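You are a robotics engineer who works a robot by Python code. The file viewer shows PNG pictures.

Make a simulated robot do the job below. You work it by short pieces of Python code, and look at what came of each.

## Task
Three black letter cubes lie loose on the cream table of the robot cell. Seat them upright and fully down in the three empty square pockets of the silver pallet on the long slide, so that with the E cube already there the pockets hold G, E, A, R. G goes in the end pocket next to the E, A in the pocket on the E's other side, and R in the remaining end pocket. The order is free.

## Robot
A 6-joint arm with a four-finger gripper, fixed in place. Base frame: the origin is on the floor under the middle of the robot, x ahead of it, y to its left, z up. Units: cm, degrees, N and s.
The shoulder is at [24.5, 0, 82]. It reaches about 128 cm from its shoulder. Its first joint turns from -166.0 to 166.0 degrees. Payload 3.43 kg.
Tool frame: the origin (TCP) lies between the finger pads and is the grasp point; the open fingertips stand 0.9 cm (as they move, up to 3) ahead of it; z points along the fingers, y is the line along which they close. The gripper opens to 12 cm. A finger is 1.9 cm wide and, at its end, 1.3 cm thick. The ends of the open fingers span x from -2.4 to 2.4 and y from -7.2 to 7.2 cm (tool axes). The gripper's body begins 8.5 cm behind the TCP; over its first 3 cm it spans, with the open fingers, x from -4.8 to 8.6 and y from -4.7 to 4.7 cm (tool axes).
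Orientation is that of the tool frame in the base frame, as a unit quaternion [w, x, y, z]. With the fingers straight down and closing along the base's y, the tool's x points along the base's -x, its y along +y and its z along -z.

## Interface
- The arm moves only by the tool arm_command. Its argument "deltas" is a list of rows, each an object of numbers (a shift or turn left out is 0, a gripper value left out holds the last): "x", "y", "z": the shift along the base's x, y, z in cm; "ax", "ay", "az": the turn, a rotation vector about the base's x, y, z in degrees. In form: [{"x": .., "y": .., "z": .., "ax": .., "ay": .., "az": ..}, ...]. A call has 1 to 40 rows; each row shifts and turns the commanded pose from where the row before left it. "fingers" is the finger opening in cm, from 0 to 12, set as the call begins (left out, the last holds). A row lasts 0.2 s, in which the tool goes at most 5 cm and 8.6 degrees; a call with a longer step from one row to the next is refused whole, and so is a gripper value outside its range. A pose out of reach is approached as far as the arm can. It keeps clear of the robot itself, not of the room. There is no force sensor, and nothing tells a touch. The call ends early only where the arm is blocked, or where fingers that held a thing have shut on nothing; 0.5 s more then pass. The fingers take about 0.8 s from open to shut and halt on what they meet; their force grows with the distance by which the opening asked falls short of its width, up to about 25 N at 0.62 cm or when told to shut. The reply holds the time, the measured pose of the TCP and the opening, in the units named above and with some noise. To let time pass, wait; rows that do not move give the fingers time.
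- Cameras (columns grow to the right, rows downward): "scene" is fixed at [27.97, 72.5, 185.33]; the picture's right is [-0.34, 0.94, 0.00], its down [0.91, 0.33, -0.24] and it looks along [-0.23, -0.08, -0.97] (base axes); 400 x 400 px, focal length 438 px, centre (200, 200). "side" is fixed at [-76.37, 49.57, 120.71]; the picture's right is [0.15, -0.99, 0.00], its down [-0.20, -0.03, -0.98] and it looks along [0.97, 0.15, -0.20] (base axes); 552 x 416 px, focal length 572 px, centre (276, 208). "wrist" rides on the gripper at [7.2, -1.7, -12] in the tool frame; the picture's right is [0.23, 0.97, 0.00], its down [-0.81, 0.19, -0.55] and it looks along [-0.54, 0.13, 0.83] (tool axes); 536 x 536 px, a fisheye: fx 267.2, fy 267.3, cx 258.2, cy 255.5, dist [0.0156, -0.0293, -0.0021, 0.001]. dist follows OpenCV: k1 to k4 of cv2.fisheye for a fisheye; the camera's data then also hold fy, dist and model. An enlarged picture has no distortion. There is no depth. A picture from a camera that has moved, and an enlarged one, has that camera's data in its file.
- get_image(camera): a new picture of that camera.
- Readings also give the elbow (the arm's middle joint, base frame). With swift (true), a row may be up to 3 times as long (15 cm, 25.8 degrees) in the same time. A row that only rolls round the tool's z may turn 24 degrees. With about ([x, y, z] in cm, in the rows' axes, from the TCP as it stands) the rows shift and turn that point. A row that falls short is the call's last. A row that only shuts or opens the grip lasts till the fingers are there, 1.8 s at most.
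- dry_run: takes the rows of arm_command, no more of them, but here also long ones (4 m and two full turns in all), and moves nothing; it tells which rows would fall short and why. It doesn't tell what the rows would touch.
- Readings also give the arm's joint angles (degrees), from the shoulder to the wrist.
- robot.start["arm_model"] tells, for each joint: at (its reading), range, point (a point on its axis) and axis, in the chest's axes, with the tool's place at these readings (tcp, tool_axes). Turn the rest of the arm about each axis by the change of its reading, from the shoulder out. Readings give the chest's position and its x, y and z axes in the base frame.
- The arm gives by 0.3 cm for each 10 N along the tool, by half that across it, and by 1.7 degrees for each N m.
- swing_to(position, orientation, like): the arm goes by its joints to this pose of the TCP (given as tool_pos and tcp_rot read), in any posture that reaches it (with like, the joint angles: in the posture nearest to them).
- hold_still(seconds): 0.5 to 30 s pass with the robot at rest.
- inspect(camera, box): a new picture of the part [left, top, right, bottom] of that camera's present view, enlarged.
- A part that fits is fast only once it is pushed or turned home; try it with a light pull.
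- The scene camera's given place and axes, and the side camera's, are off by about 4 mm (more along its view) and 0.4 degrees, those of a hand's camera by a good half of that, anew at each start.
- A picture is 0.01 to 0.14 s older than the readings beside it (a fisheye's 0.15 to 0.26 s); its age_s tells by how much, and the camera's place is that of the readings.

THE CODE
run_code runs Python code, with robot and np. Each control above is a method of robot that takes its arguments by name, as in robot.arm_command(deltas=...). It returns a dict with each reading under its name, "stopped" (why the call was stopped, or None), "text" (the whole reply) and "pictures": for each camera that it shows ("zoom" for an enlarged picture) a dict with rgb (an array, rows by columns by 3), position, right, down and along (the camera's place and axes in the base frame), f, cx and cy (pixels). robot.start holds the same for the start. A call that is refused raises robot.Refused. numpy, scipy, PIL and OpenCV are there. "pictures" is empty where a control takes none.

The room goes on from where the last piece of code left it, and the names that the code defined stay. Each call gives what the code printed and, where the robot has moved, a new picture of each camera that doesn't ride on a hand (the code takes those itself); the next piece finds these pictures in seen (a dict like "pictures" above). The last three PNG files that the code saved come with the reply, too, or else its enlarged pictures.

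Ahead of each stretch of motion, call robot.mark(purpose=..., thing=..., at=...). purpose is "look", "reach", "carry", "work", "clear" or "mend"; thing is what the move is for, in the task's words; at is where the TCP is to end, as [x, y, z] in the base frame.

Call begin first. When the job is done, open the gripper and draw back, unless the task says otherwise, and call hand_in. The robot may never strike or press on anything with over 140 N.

Request:
begin()

```text
The code runs in /workdir/runs/start0.
time_s: 0.0
tool_pos: [-14.2, 46.05, 113.2]
tcp_rot: [-0.001, 0.0, 1.0, 0.0]
width: 11.96
joint angles: [-131.4, 8.6, 0.0, 82.1, -0.6, 90.3, 131.4]
elbow: [19.2, 5.45, 131.31]
chest position: [25.39, -0.02, 81.66]
chest axes: [[0.9999, 0.0, -0.0131], [0.0, 1.0, -0.0001], [0.0131, 0.0001, 0.9999]]
at 0 s; pictures: scene, side
```

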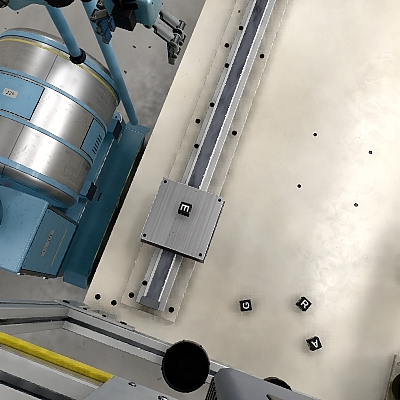

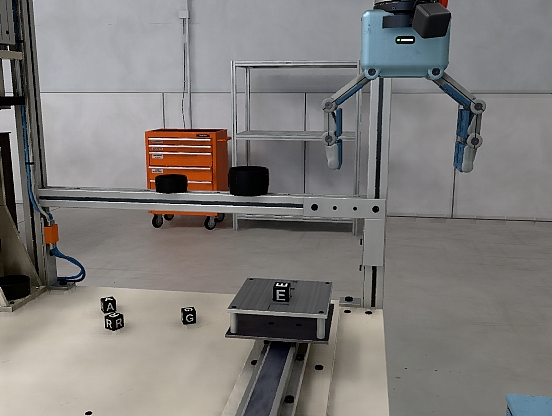

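```python
import numpy as np, cv2
from PIL import Image
print({k:(v if k not in('pictures',) else list(v)) for k,v in robot.start.items()})
def save(p,n): Image.fromarray(p['rgb'].astype(np.uint8)).save(n)
r=robot.inspect(camera='scene',box=[135,170,235,270]); zp=r['pictures']['zoom']; save(zp,'a.png'); print({k:v for k,v in zp.items() if k!='rgb'}, zp['rgb'].shape)
r=robot.inspect(camera='scene',box=[230,275,330,375]); zc=r['pictures']['zoom']; save(zc,'b.png')
r=robot.get_image(camera='wrist'); w0=r['pictures']['wrist']; save(w0,'c.png'); print({k:v for k,v in w0.items() if k!='rgb'})
```

```text
{'stopped': None, 'text': 'time_s: 0.0\ntool_pos: [-14.2, 46.05, 113.2]\ntcp_rot: [-0.001, 0.0, 1.0, 0.0]\nwidth: 11.96\njoint angles: [-131.4, 8.6, 0.0, 82.1, -0.6, 90.3, 131.4]\nelbow: [19.2, 5.45, 131.31]\nchest position: [25.39, -0.02, 81.66]\nchest axes: [[0.9999, 0.0, -0.0131], [0.0, 1.0, -0.0001], [0.0131, 0.0001, 0.9999]]', 'time_s': 0.0, 'tool_pos': [-14.2, 46.05, 113.2], 'tcp_rot': [-0.001, 0.0, 1.0, 0.0], 'width': 11.96, 'joint angles': [-131.4, 8.6, 0.0, 82.1, -0.6, 90.3, 131.4], 'elbow': [19.2, 5.45, 131.31], 'chest position': [25.39, -0.02, 81.66], 'chest axes': [[0.9999, 0.0, -0.0131], [0.0, 1.0, -0.0001], [0.0131, 0.0001, 0.9999]], 'pictures': ['scene', 'wrist', 'side'], 'arm_model': {'at': [-131.36, 8.58, 0.0, 82.09, -0.6, 90.35, 131.4], 'range': [[-164.0, 164.0], [-52.0, 84.0], [0.0, 0.0], [28.0, 167.0], [-164.0, 164.0], [-115.0, 115.0], [-172.0, 172.0]], 'point': [[-0.87, 0.0, -15.66], [-1.08, 0.0, 0.34], [-2.74, 1.67, 15.1], [-6.63, 5.57, 49.53], [-35.63, 38.41, 55.24], [-42.23, 45.92, 55.15], [-42.07, 45.94, 48.65]], 'axis': [[0.0131, 0.0001, -0.9999], [0.0, 0.0, 0.0], [0.0, 0.0, 0.0], [0.0, 0.0, 0.0], [-0.6607, 0.7506, -0.0086], [-0.7503, -0.6608, -0.0203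], [0.0249, 0.0024, -0.9997]], 'slides': [False, False, False, False, False, False, False], 'tcp': [-41.63, 45.98, 30.86], 'tool_axes': [[-0.9997, 0.0007, -0.0249], [0.0006, 1.0, 0.0024], [0.0249, 0.0024, -0.9997]]}}
{'position': array([ 27.97,  72.5 , 185.33]), 'right': array([-0.3373,  0.9414,  0.    ]), 'down': array([ 0.9128,  0.3271, -0.2446]), 'along': array([-0.2303, -0.0825, -0.9696]), 'f': 1750.8, 'cx': 260.0, 'cy': 120.0, 'age_s': 0.039} (400, 400, 3)
{'position': array([-21.55,  44.21, 125.28]), 'right': array([-0.2306,  0.973 ,  0.0012]), 'down': array([0.8117, 0.1917, 0.5518]), 'along': array([ 0.5367,  0.1282, -0.834 ]), 'f': 267.2, 'cx': 258.2, 'cy': 255.5, 'fy': 267.3, 'dist': array([ 0.0156, -0.0293, -0.0021,  0.001 ]), 'model': 'fisheye', 'age_s': 0.227}
at 0 s; pictures: a.png, b.png, c.png
```

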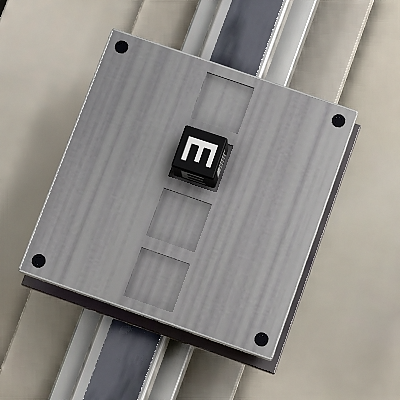

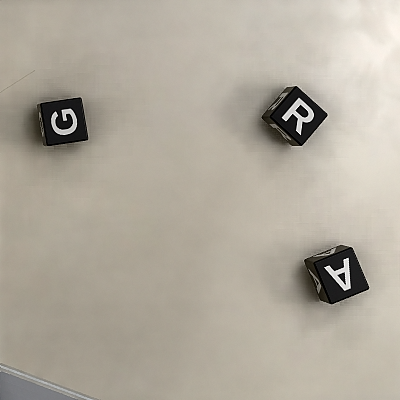

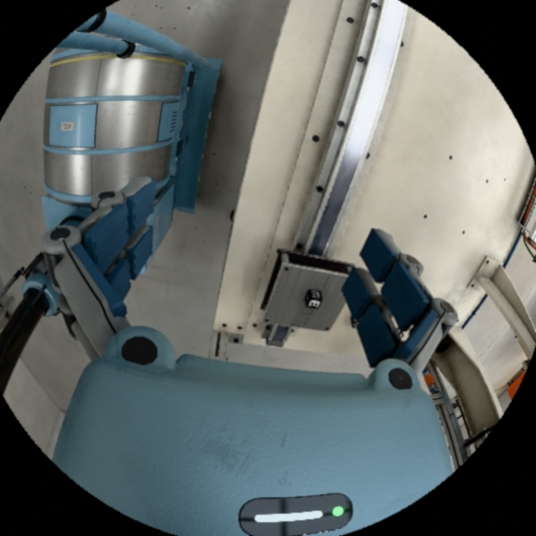

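```python
def zoom(cam,box,name=None,scale=2):
    p=robot.inspect(camera=cam,box=box)['pictures']['zoom']
    if name:
        im=cv2.resize(p['rgb'].astype(np.uint8),None,fx=scale,fy=scale,interpolation=cv2.INTER_CUBIC)
        Image.fromarray(im).save(name)
    print({k:v for k,v in p.items() if k!='rgb'},p['rgb'].shape)
    return p
s_p=zoom('side',[215,255,345,353],'a.png')
s_c=zoom('side',[90,270,210,360],'b.png')
t_p=zoom('scene',[150,183,220,253],'c.png')
```

```text
{'position': array([-76.37,  49.57, 120.71]), 'right': array([ 0.1523, -0.9883,  0.    ]), 'down': array([-0.1958, -0.0302, -0.9802]), 'along': array([ 0.9687,  0.1493, -0.1981]), 'f': 2425.9, 'cx': 259.0, 'cy': -199.5, 'age_s': 0.034} (416, 552, 3)
{'position': array([-76.37,  49.57, 120.71]), 'right': array([ 0.1523, -0.9883,  0.    ]), 'down': array([-0.1958, -0.0302, -0.9802]), 'along': array([ 0.9687,  0.1493, -0.1981]), 'f': 2628.8, 'cx': 855.6, 'cy': -284.2, 'age_s': 0.034} (416, 552, 3)
{'position': array([ 27.97,  72.5 , 185.33]), 'right': array([-0.3373,  0.9414,  0.    ]), 'down': array([ 0.9128,  0.3271, -0.2446]), 'along': array([-0.2303, -0.0825, -0.9696]), 'f': 2501.2, 'cx': 285.7, 'cy': 97.1, 'age_s': 0.039} (400, 400, 3)
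at 0 s; pictures: a.png, b.png, c.png
```

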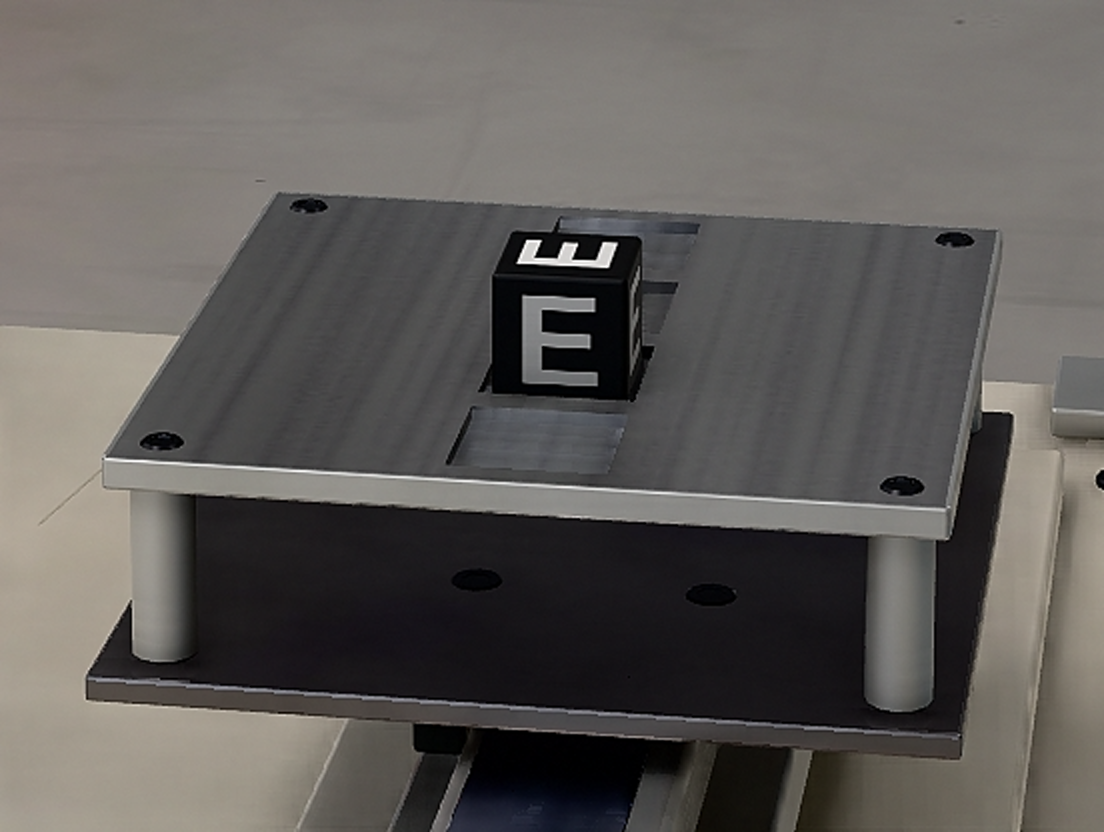

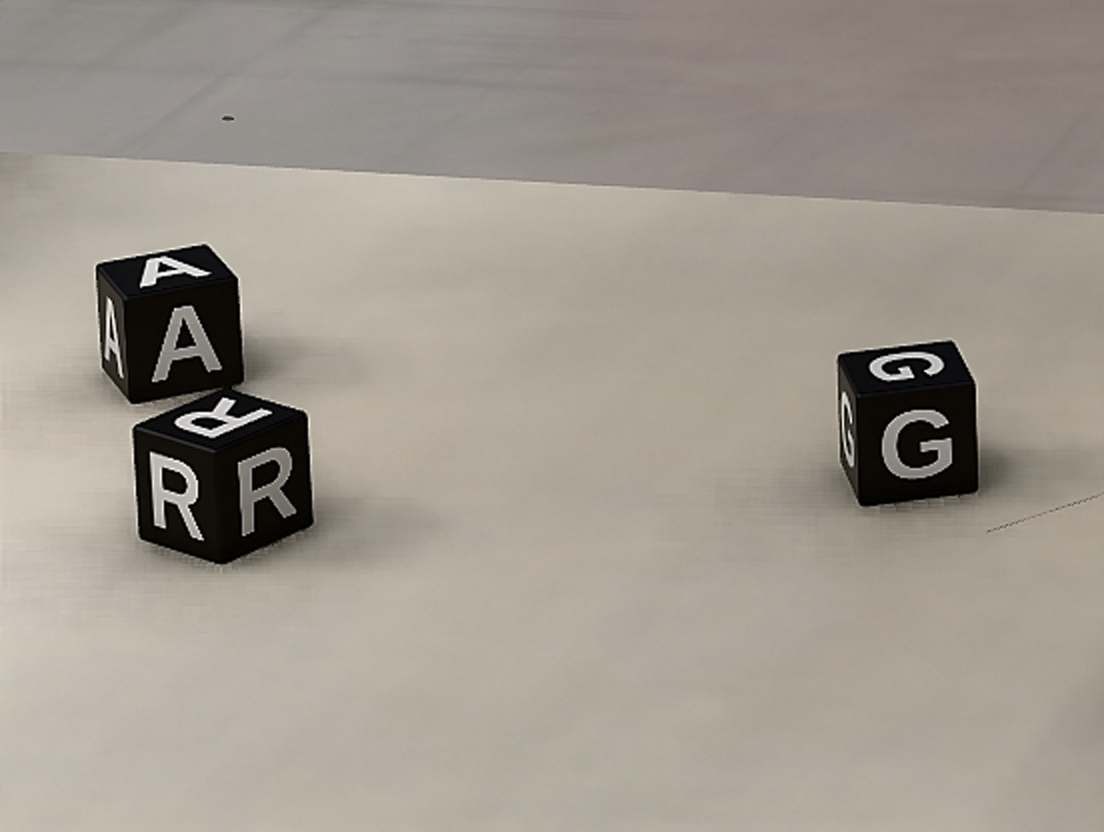

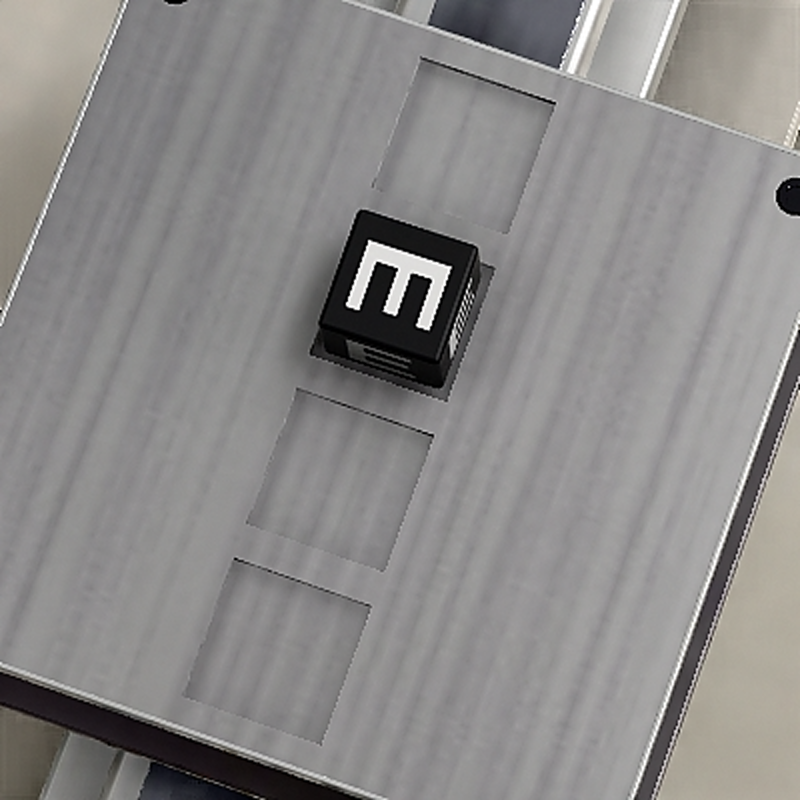

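```python
def ray(p,u,v):
    if p.get('model')=='fisheye':
        K=np.array([[p['f'],0,p['cx']],[0,p['fy'],p['cy']],[0,0,1.]])
        x,y=cv2.fisheye.undistortPoints(np.array([[[u,v]]],float),K,np.array(p['dist'],float))[0,0]
    else:
        x,y=(u-p['cx'])/p['f'],(v-p['cy'])/p['f']
    d=x*np.array(p['right'])+y*np.array(p['down'])+np.array(p['along'])
    return np.array(p['position'],float),d/np.linalg.norm(d)
def tri(*rs):
    A=np.zeros((3,3));b=np.zeros(3)
    for o,d in rs:
        M=np.eye(3)-np.outer(d,d);A+=M;b+=M@o
    X=np.linalg.solve(A,b)
    return X,[float(np.linalg.norm(np.cross(X-o,d))) for o,d in rs]
def onz(p,u,v,z):
    o,d=ray(p,u,v);return o+d*(z-o[2])/d[2]
def proj(p,X):
    X=np.atleast_2d(X)-np.array(p['position'])
    c=np.stack([X@p['right'],X@p['down'],X@p['along']],1)
    if p.get('model')=='fisheye':
        K=np.array([[p['f'],0,p['cx']],[0,p['fy'],p['cy']],[0,0,1.]])
        return cv2.fisheye.projectPoints(c[:,None,:],np.zeros(3),np.zeros(3),K,np.array(p['dist'],float))[0][:,0]
    return np.stack([p['cx']+p['f']*c[:,0]/c[:,2],p['cy']+p['f']*c[:,1]/c[:,2]],1)
np.set_printoptions(precision=2,suppress=True)
for a,b in [((338.5,120.5),(161,441)),((121,47),(901,486)),((261.5,339.5),(308,205)),((38.5,260.5),(954,239))]:
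    print('screw',tri(ray(zp,*a),ray(s_p,b[0]/2,b[1]/2)))
for a,b in [((556,102),(446,465)),((421,58),(610,474)),((508,234),(471,407)),((234,558),(700,224)),((371,605),(559,216))]:
    print('pocket',tri(ray(t_p,a[0]/2,a[1]/2),ray(s_p,b[0]/2,b[1]/2)))
for a,b in [((479,247),(492,274)),((359,209),(629,279)),((318,323),(643,236)),((438,363),(511,231))]:
    print('E',tri(ray(t_p,a[0]/2,a[1]/2),ray(s_p,b[0]/2,b[1]/2)))
tG=zoom('scene',[226,285,266,325],'a.png')
tR=zoom('scene',[284,284,324,324],'b.png')
tA=zoom('scene',[294,323,334,363],'c.png')
```

```text
screw (array([ 3.6 , 68.42, 88.86]), [0.08017326473164826, 0.08017326473165103])
screw (array([ 3.66, 55.22, 88.77]), [0.08106832819782157, 0.0810683281978184])
screw (array([16.8 , 68.43, 88.89]), [0.14835398115885245, 0.14835398115884105])
screw (array([16.83, 55.23, 88.82]), [0.15888477372780152, 0.1588847737277966])
pocket (array([ 3.37, 63.25, 88.8 ]), [0.10492973577853125, 0.10492973577854396])
pocket (array([ 3.42, 60.37, 88.78]), [0.132342245180686, 0.1323422451806937])
pocket (array([ 6.25, 63.27, 88.79]), [0.10292681800897324, 0.10292681800898842])
pocket (array([14.35, 60.29, 89.69]), [0.3701014959856526, 0.37010149598564773])
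pocket (array([14.33, 63.11, 89.73]), [0.3775918566310141, 0.37759185663101774])
E (array([ 7.19, 63.04, 91.02]), [0.10800899113119285, 0.10800899113119967])
E (array([ 7.26, 60.55, 91.03]), [0.14072202455335747, 0.1407220245533461])
E (array([ 9.66, 60.6 , 91.04]), [0.13726320349714996, 0.1372632034971553])
E (array([ 9.62, 63.07, 91.03]), [0.11597743325005914, 0.11597743325005985])
{'position': array([ 27.97,  72.5 , 185.33]), 'right': array([-0.34,  0.94,  0.  ]), 'down': array([ 0.91,  0.33, -0.24]), 'along': array([-0.23, -0.08, -0.97]), 'f': 4377.1, 'cx': -260.0, 'cy': -850.0, 'age_s': 0.039} (400, 400, 3)
{'position': array([ 27.97,  72.5 , 185.33]), 'right': array([-0.34,  0.94,  0.  ]), 'down': array([ 0.91,  0.33, -0.24]), 'along': array([-0.23, -0.08, -0.97]), 'f': 4377.1, 'cx': -840.0, 'cy': -840.0, 'age_s': 0.039} (400, 400, 3)
{'position': array([ 27.97,  72.5 , 185.33]), 'right': array([-0.34,  0.94,  0.  ]), 'down': array([ 0.91,  0.33, -0.24]), 'along': array([-0.23, -0.08, -0.97]), 'f': 4377.1, 'cx': -940.0, 'cy': -1230.0, 'age_s': 0.039} (400, 400, 3)
at 0 s; pictures: a.png, b.png, c.png
```

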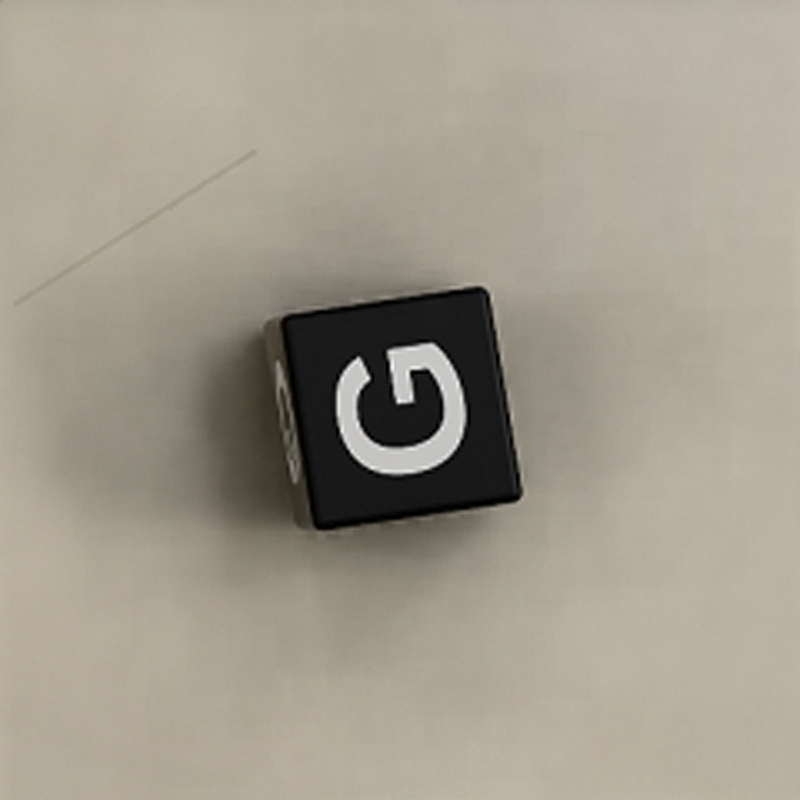

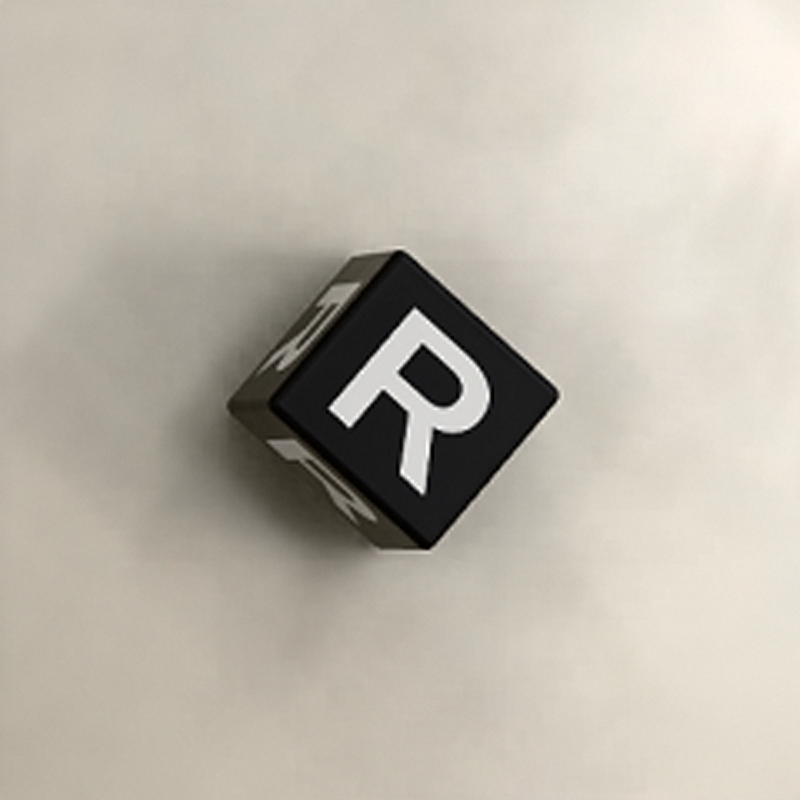

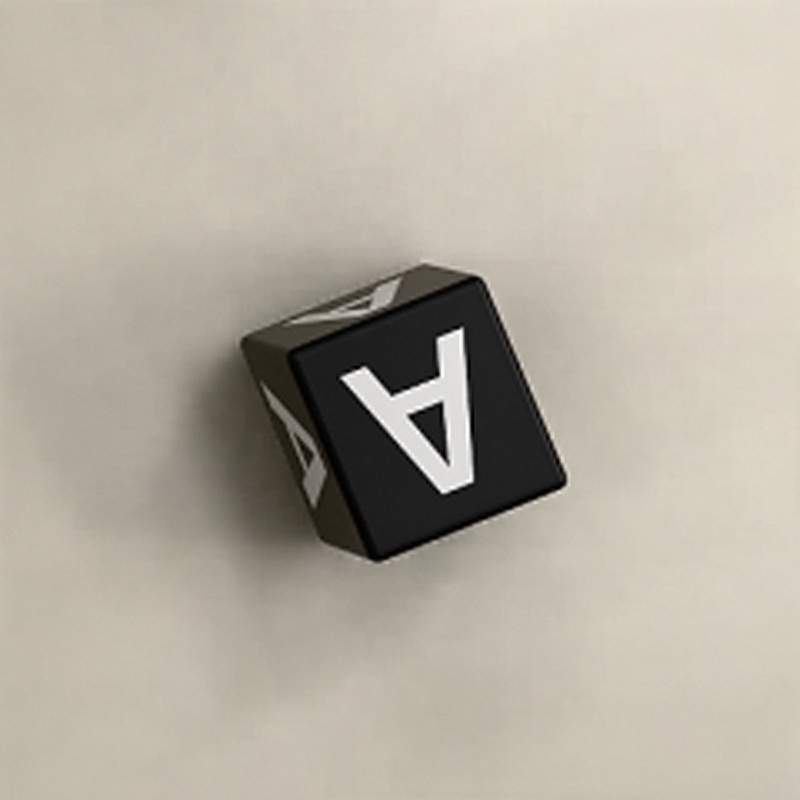

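```python
C={'G':(tG,[((487,285),(855,393)),((281,316),(975,379)),((315,532),(953,340)),((524,500),(836,354))]),
'R':(tR,[((402,248),(215,447)),((562,395),(133,426)),((429,551),(228,390)),((268,405),(307,411))]),
'A':(tA,[((480,275),(127,295)),((287,352),(238,277)),((375,564),(207,244)),((570,485),(95,264))])}
for k,(p,l) in C.items():
    P=[]
    for a,b in l:
        X,e=tri(ray(p,a[0]/2,a[1]/2),ray(s_c,b[0]/2,b[1]/2));P.append(X);print(k,X,e)
    P=np.array(P);z=P[:,2].mean()
    Q=np.array([onz(p,a[0]/2,a[1]/2,z) for a,b in l])
    d=np.roll(Q,-1,0)-Q
    print(k,P.mean(0),Q.mean(0),np.linalg.norm(d,axis=1),np.degrees(np.arctan2(d[:,1],d[:,0])))
for n,l in {'G':[(421,58),(556,102),(508,234),(373,188)],'E':[(495,267),(447,401),(310,353)],'A':[(297,388),(434,435),(385,571),(247,523)],'R':[(234,558),(371,605),(322,745),(184,695)]}.items():
    Q=np.array([onz(t_p,a[0]/2,a[1]/2,88.82) for a in l]);print(n,Q.tolist() and Q,Q.mean(0))
s_g=zoom('side',[300,20,510,180],'a.png')
t_g=zoom('scene',[110,0,200,90],'b.png')
w_g=zoom('wrist',[240,200,460,420],'c.png')
```

```text
G [21.63 82.62 79.99] [0.15761599321537983, 0.15761599321534953]
G [22.78 80.44 79.97] [0.17727821577062503, 0.17727821577061212]
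G [24.98 81.58 79.91] [0.186621080173412, 0.18662108017341447]
G [23.82 83.77 79.92] [0.18512859053167835, 0.18512859053165323]
G [23.3  82.1  79.95] [23.25 82.27 79.95] [2.45 2.48 2.48 2.48] [ -61.97   27.63  118.12 -151.85]
R [16.77 94.3  80.07] [0.15361392928435444, 0.15361392928434855]
R [17.75 96.53 79.99] [0.17946567018464515, 0.17946567018463222]
R [19.98 95.55 79.94] [0.21152805667738145, 0.2115280566773861]
R [19.01 93.35 79.99] [0.15634515262963491, 0.15634515262964452]
R [18.38 94.93 80.  ] [18.31 95.1  80.  ] [2.45 2.43 2.44 2.45] [  66.27  -23.48 -113.11  156.74]
A [24.41 99.82 80.1 ] [0.20113700401958257, 0.20113700401956822]
A [25.97 97.99 80.03] [0.19639749309586585, 0.19639749309584473]
A [27.85 99.57 80.02] [0.20862797668117206, 0.20862797668116123]
A [ 26.28 101.44  80.03] [0.19846830493879547, 0.19846830493879222]
A [26.13 99.7  80.05] [26.06 99.9  80.05] [2.42 2.46 2.44 2.46] [ -49.88   40.25  130.28 -139.36]
G [[ 3.41 60.5  88.82]
 [ 3.36 63.36 88.82]
 [ 6.24 63.38 88.82]
 [ 6.26 60.53 88.82]] [ 4.82 61.94 88.82]
E [[ 6.96 63.36 88.82]
 [ 9.83 63.4  88.82]
 [ 9.83 60.52 88.82]] [ 8.87 62.43 88.82]
A [[10.58 60.53 88.82]
 [10.55 63.39 88.82]
 [13.42 63.42 88.82]
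 [13.44 60.55 88.82]] [12.   61.97 88.82]
R [[14.17 60.56 88.82]
 [14.14 63.4  88.82]
 [17.03 63.45 88.82]
 [17.02 60.59 88.82]] [15.59 62.   88.82]
{'position': array([-76.37,  49.57, 120.71]), 'right': array([ 0.15, -0.99,  0.  ]), 'down': array([-0.2 , -0.03, -0.98]), 'along': array([ 0.97,  0.15, -0.2 ]), 'f': 1485.8, 'cx': -59.4, 'cy': 488.8, 'age_s': 0.034} (416, 552, 3)
{'position': array([ 27.97,  72.5 , 185.33]), 'right': array([-0.34,  0.94,  0.  ]), 'down': array([ 0.91,  0.33, -0.24]), 'along': array([-0.23, -0.08, -0.97]), 'f': 1945.4, 'cx': 400.0, 'cy': 888.9, 'age_s': 0.039} (400, 400, 3)
{'position': array([-21.55,  44.21, 125.28]), 'right': array([-0.23,  0.97,  0.  ]), 'down': array([0.81, 0.19, 0.55]), 'along': array([ 0.54,  0.13, -0.83]), 'f': 427.6, 'cx': 33.4, 'cy': 119.7, 'age_s': 0.227} (536, 536, 3)
at 0 s; pictures: a.png, b.png, c.png
```

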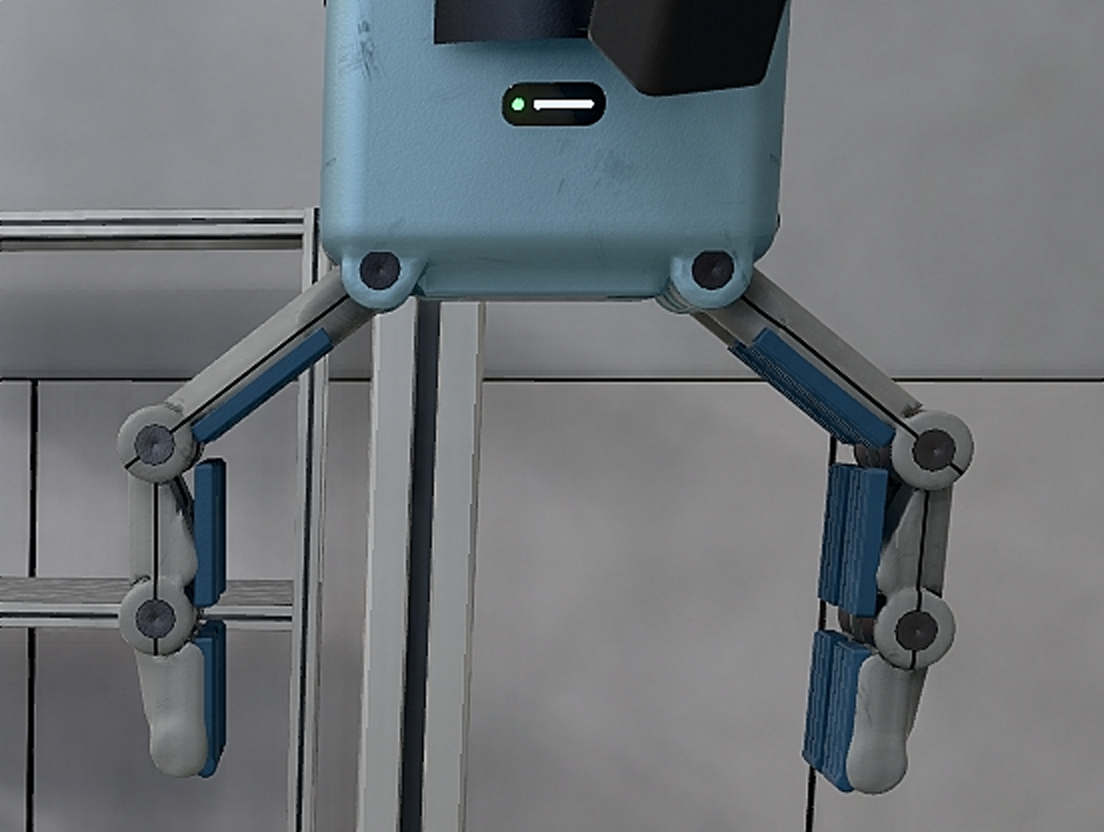

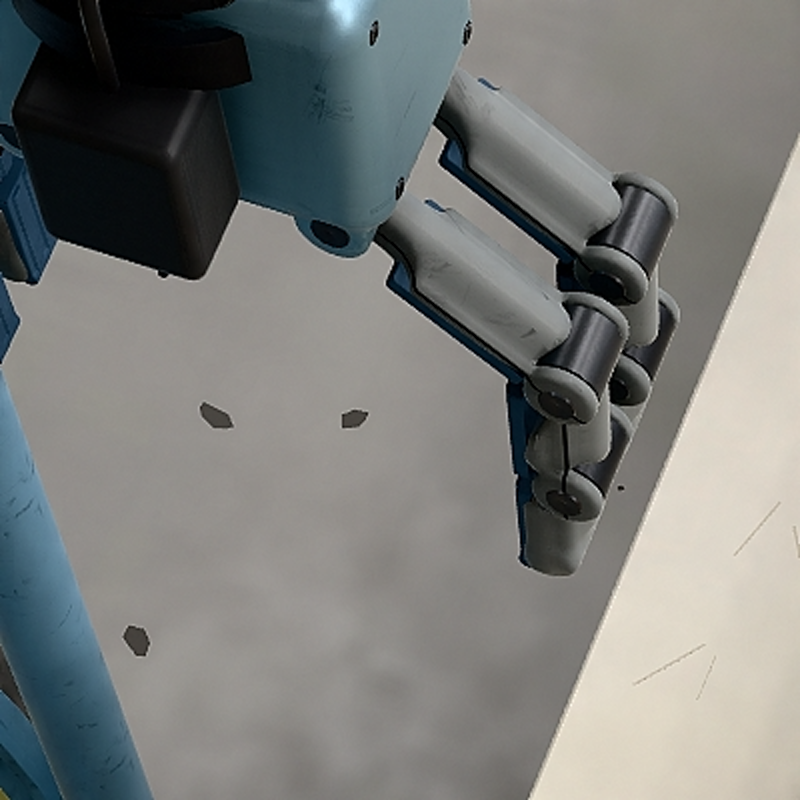

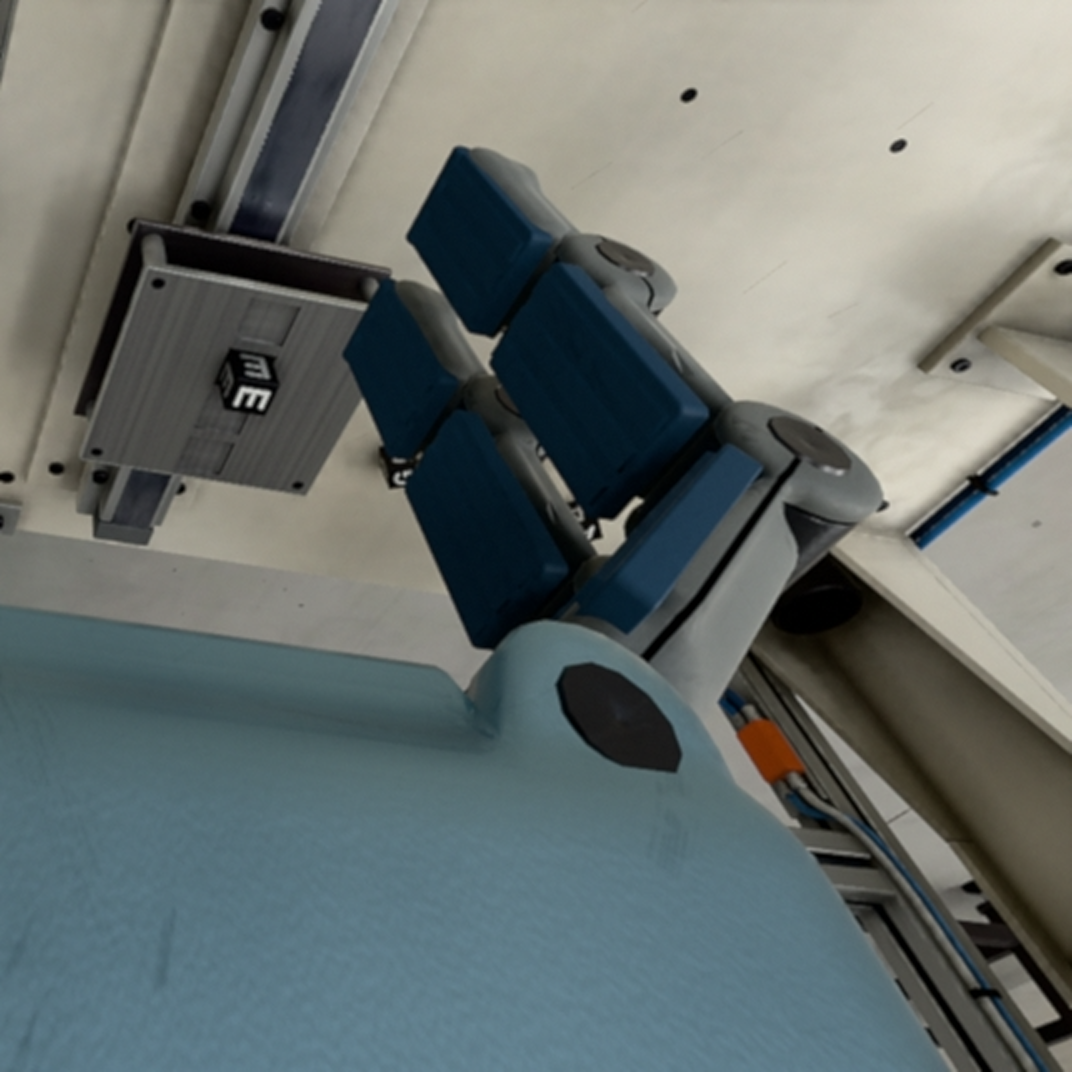

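```python
S0=robot.start['pictures']['scene'];D0=robot.start['pictures']['side']
print('cup1',tri(ray(S0,186,367),ray(D0,249,168)))
print('cup2',tri(ray(S0,275,392),ray(D0,171,176)))
print('post base',onz(D0,365,308,77.5),onz(D0,383,308,77.5))
print('table far edge',onz(D0,100,288,77.5),onz(D0,220,294,77.5),onz(S0,230,366,77.5),onz(S0,85,302,77.5))
f1=zoom('scene',[0,250,200,400],'a.png')
f2=zoom('scene',[200,250,400,400],'b.png')
f3=zoom('side',[0,0,420,330],'c.png')
```

```text
cup1 (array([ 37.7 ,  73.09, 105.55]), [0.3361549911446172, 0.33615499114464004])
cup2 (array([ 36.52,  89.19, 103.74]), [0.15892074992493802, 0.1589207499249279])
post base [35.64 48.41 77.5 ] [36.2  44.77 77.5 ]
table far edge [ 38.89 107.49  77.5 ] [39.2  79.78 77.5 ] [37.39 83.27 77.5 ] [35.43 45.86 77.5 ]
{'position': array([ 27.97,  72.5 , 185.33]), 'right': array([-0.34,  0.94,  0.  ]), 'down': array([ 0.91,  0.33, -0.24]), 'along': array([-0.23, -0.08, -0.97]), 'f': 875.4, 'cx': 400.0, 'cy': 0.0, 'age_s': 0.039} (400, 400, 3)
{'position': array([ 27.97,  72.5 , 185.33]), 'right': array([-0.34,  0.94,  0.  ]), 'down': array([ 0.91,  0.33, -0.24]), 'along': array([-0.23, -0.08, -0.97]), 'f': 875.4, 'cx': 0.0, 'cy': 0.0, 'age_s': 0.039} (400, 400, 3)
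{'position': array([-76.37,  49.57, 120.71]), 'right': array([ 0.15, -0.99,  0.  ]), 'down': array([-0.2 , -0.03, -0.98]), 'along': array([ 0.97,  0.15, -0.2 ]), 'f': 720.4, 'cx': 347.9, 'cy': 262.2, 'age_s': 0.034} (416, 552, 3)
at 0 s; pictures: a.png, b.png, c.png
```

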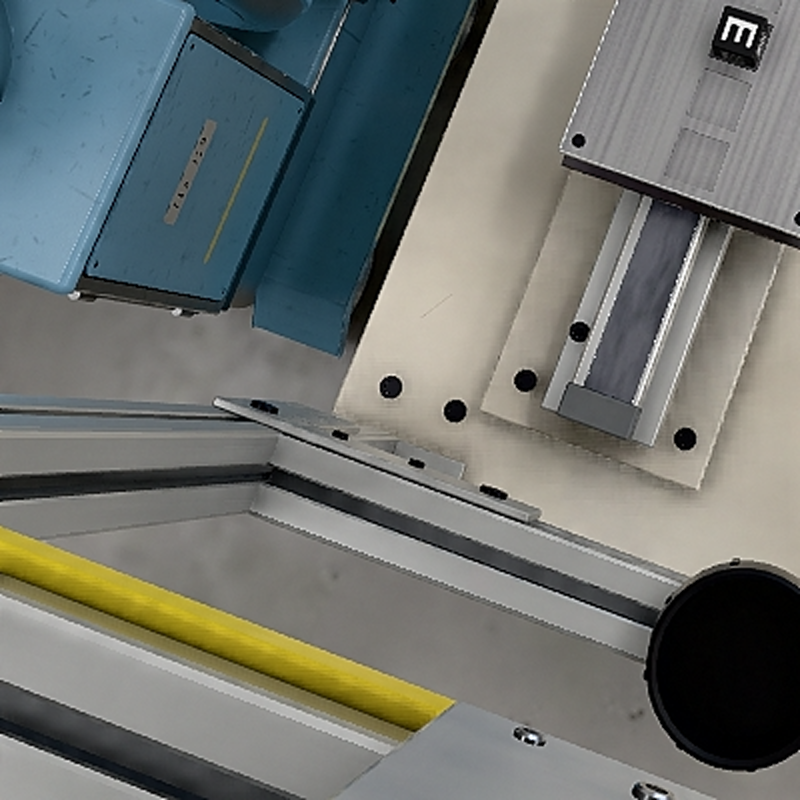

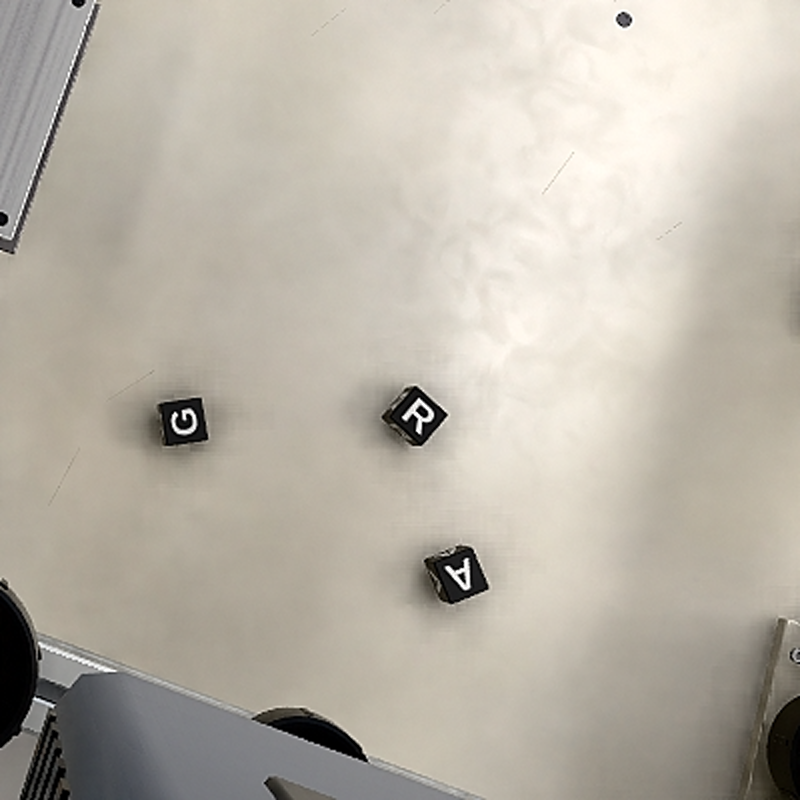

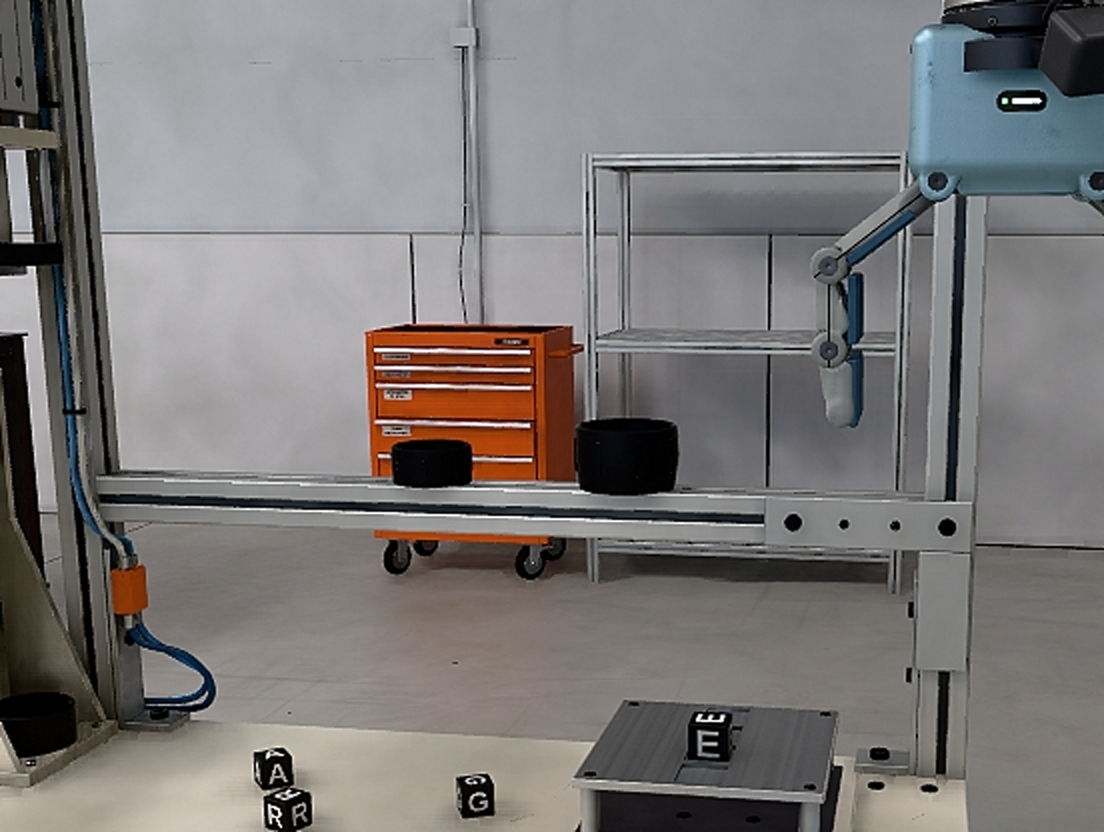

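```python
from scipy.spatial.transform import Rotation as Rot
from scipy.special import comb
def q2R(q): return Rot.from_quat([q[1],q[2],q[3],q[0]])
R0=Rot.from_matrix(np.diag([-1.,1,-1]))
def Ryaw(psi): return Rot.from_euler('z',psi,degrees=True)*R0
def state(n=6):
    rs=[robot.get_image(camera='side') for _ in range(n)]
    P=np.array([r['tool_pos'] for r in rs]);Rm=Rot.concatenate([q2R(r['tcp_rot']) for r in rs]).mean()
    return P.mean(0),Rm,np.mean([r['width'] for r in rs]),P.std(0)
def show_state():
    p,Rm,w,s=state();print('pos',p,'sd',s,'zyx',(Rm*R0.inv()).as_euler('zyx',degrees=True),'w',round(w,2));return p,Rm,w
def bez(P,n=400):
    P=np.array(P,float);k=len(P)-1;t=np.linspace(0,1,n)[:,None]
    return sum(comb(k,i)*t**i*(1-t)**(k-i)*P[i] for i in range(k+1))
def rows_for(path,v=4.0,w=7.5,acc=1.2,dec=0.8):
    # path: N x 4 (x,y,z,yaw); trapezoid speed along it
    d=np.diff(path,axis=0);ds=np.maximum(np.linalg.norm(d[:,:3],axis=1),np.abs(d[:,3])*v/w)+1e-9
    s=np.r_[0,np.cumsum(ds)];L=s[-1];sm=(s[1:]+s[:-1])/2
    vel=np.minimum(v,np.minimum(np.sqrt(2*acc*sm),np.sqrt(2*dec*(L-sm))))
    t=np.r_[0,np.cumsum(ds/vel)];n=int(np.ceil(t[-1]));tt=np.linspace(0,t[-1],n+1)
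    Q=np.stack([np.interp(tt,t,path[:,i]) for i in range(4)],1);D=np.diff(Q,axis=0)
    return [dict(x=float(a),y=float(b),z=float(c),az=float(e)) for a,b,c,e in D],Q
p,Rm,w=show_state()
cmd=np.r_[p,0.]
def go(ctrl,fingers=None,dry=False,**kw):
    global cmd
    path=bez([cmd]+list(ctrl)) if len(ctrl)<20 else np.array(ctrl)
    rows,Q=rows_for(path,**kw)
    if dry:
        print(Q);print(robot.dry_run(deltas=rows)['text']);return
    a=dict(deltas=rows)
    if fingers is not None:a['fingers']=fingers
    r=robot.arm_command(**a);cmd=Q[-1].copy();print(len(rows),'rows',r['stopped']);print(r['text']);return r
go([[10,80,110,-30],[26.1,99.8,100,-49.8],[26.1,99.8,88,-49.8]],dry=True)
w_1=zoom('wrist',[250,235,370,355],'a.png')
w_2=zoom('wrist',[270,20,500,250],'b.png')
t_2=zoom('scene',[180,10,390,220],'c.png')
```

```text
Traceback (most recent call last):
  File "code6", line 24, in <module>
    p,Rm,w=show_state()
           ~~~~~~~~~~^^
  File "code6", line 12, in show_state
    p,Rm,w,s=state();print('pos',p,'sd',s,'zyx',(Rm*R0.inv()).as_euler('zyx',degrees=True),'w',round(w,2));return p,Rm,w
             ~~~~~^^
  File "code6", line 9, in state
    P=np.array([r['tool_pos'] for r in rs]);Rm=Rot.concatenate([q2R(r['tcp_rot']) for r in rs]).mean()
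                ~^^^^^^^^^^^^
KeyError: 'tool_pos'
at 0 s; pictures: none, as the robot has not moved
```

```python
r=robot.get_image(camera='wrist');print(r.keys(),r['text'])
for i in range(3): print(robot.get_image(camera='wrist')['pictures']['wrist']['position'])
cmd=np.r_[robot.start['tool_pos'],0.]
last=robot.start
def go(ctrl,fingers=None,dry=False,**kw):
    global cmd,last
    path=bez([cmd]+list(ctrl)) if len(ctrl)<20 else np.array(ctrl)
    rows,Q=rows_for(path,**kw)
    if dry:
        print(Q);print(robot.dry_run(deltas=rows)['text']);return
    a=dict(deltas=rows)
    if fingers is not None:a['fingers']=fingers
    r=robot.arm_command(**a);cmd=Q[-1].copy();last=r;print(len(rows),'rows',r['stopped'],'cmd',cmd);print(r['text'])
    print('zyx',(q2R(r['tcp_rot'])*R0.inv()).as_euler('zyx',degrees=True));return r
go([[10,80,110,-30],[26.1,99.8,100,-49.8],[26.1,99.8,88,-49.8]],dry=True)
w_1=zoom('wrist',[250,235,370,355],'a.png')
w_2=zoom('wrist',[270,20,500,250],'b.png')
t_2=zoom('scene',[180,10,390,220],'c.png')
```

```text
dict_keys(['stopped', 'text', 'taken', 'pictures']) taken
[-21.55  44.21 125.28]
[-21.55  44.21 125.28]
[-21.55  44.21 125.28]
[[-14.2   46.05 113.2    0.  ]
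 [-13.69  46.76 113.13  -0.63]
 [-12.53  48.39 112.97  -2.07]
 [-10.68  50.96 112.68  -4.36]
 [ -8.4   54.14 112.27  -7.19]
 [ -6.1   57.31 111.81 -10.04]
 [ -3.79  60.48 111.3  -12.89]
 [ -1.49  63.63 110.71 -15.75]
 [  0.82  66.76 110.06 -18.6 ]
 [  3.13  69.88 109.33 -21.46]
 [  5.44  72.98 108.52 -24.31]
 [  7.74  76.06 107.61 -27.15]
 [ 10.04  79.1  106.59 -29.99]
 [ 12.32  82.11 105.46 -32.81]
 [ 14.58  85.08 104.17 -35.61]
 [ 16.82  87.99 102.71 -38.36]
 [ 19.    90.81 101.03 -41.06]
 [ 21.11  93.51  99.07 -43.66]
 [ 23.08  96.01  96.73 -46.08]
 [ 24.64  97.98  94.14 -48.  ]
 [ 25.57  99.14  91.73 -49.15]
 [ 25.98  99.65  89.78 -49.65]
 [ 26.09  99.79  88.51 -49.79]
 [ 26.1   99.8   88.   -49.8 ]]
would fall short: row 18, 19 (row 18: the arm is stretched; short by 1.7 cm and 1.0 degrees; no clear posture reaches the last pose from here; it does with the tool turned by [23.0, 19.0, 0.0] degrees about the base axes)
{'position': array([-21.55,  44.21, 125.28]), 'right': array([-0.23,  0.97,  0.  ]), 'down': array([0.81, 0.19, 0.55]), 'along': array([ 0.54,  0.13, -0.83]), 'f': 1073.3, 'cx': 34.4, 'cy': 88.5, 'age_s': 0.227} (536, 536, 3)
{'position': array([-21.55,  44.21, 125.28]), 'right': array([-0.23,  0.97,  0.  ]), 'down': array([0.81, 0.19, 0.55]), 'along': array([ 0.54,  0.13, -0.83]), 'f': 252.4, 'cx': -5.3, 'cy': 541.0, 'age_s': 0.227} (536, 536, 3)
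{'position': array([ 27.97,  72.5 , 185.33]), 'right': array([-0.34,  0.94,  0.  ]), 'down': array([ 0.91,  0.33, -0.24]), 'along': array([-0.23, -0.08, -0.97]), 'f': 833.7, 'cx': 38.1, 'cy': 361.9, 'age_s': 0.039} (400, 400, 3)
at 0 s; pictures: scene, side, a.png, b.png, c.png
```

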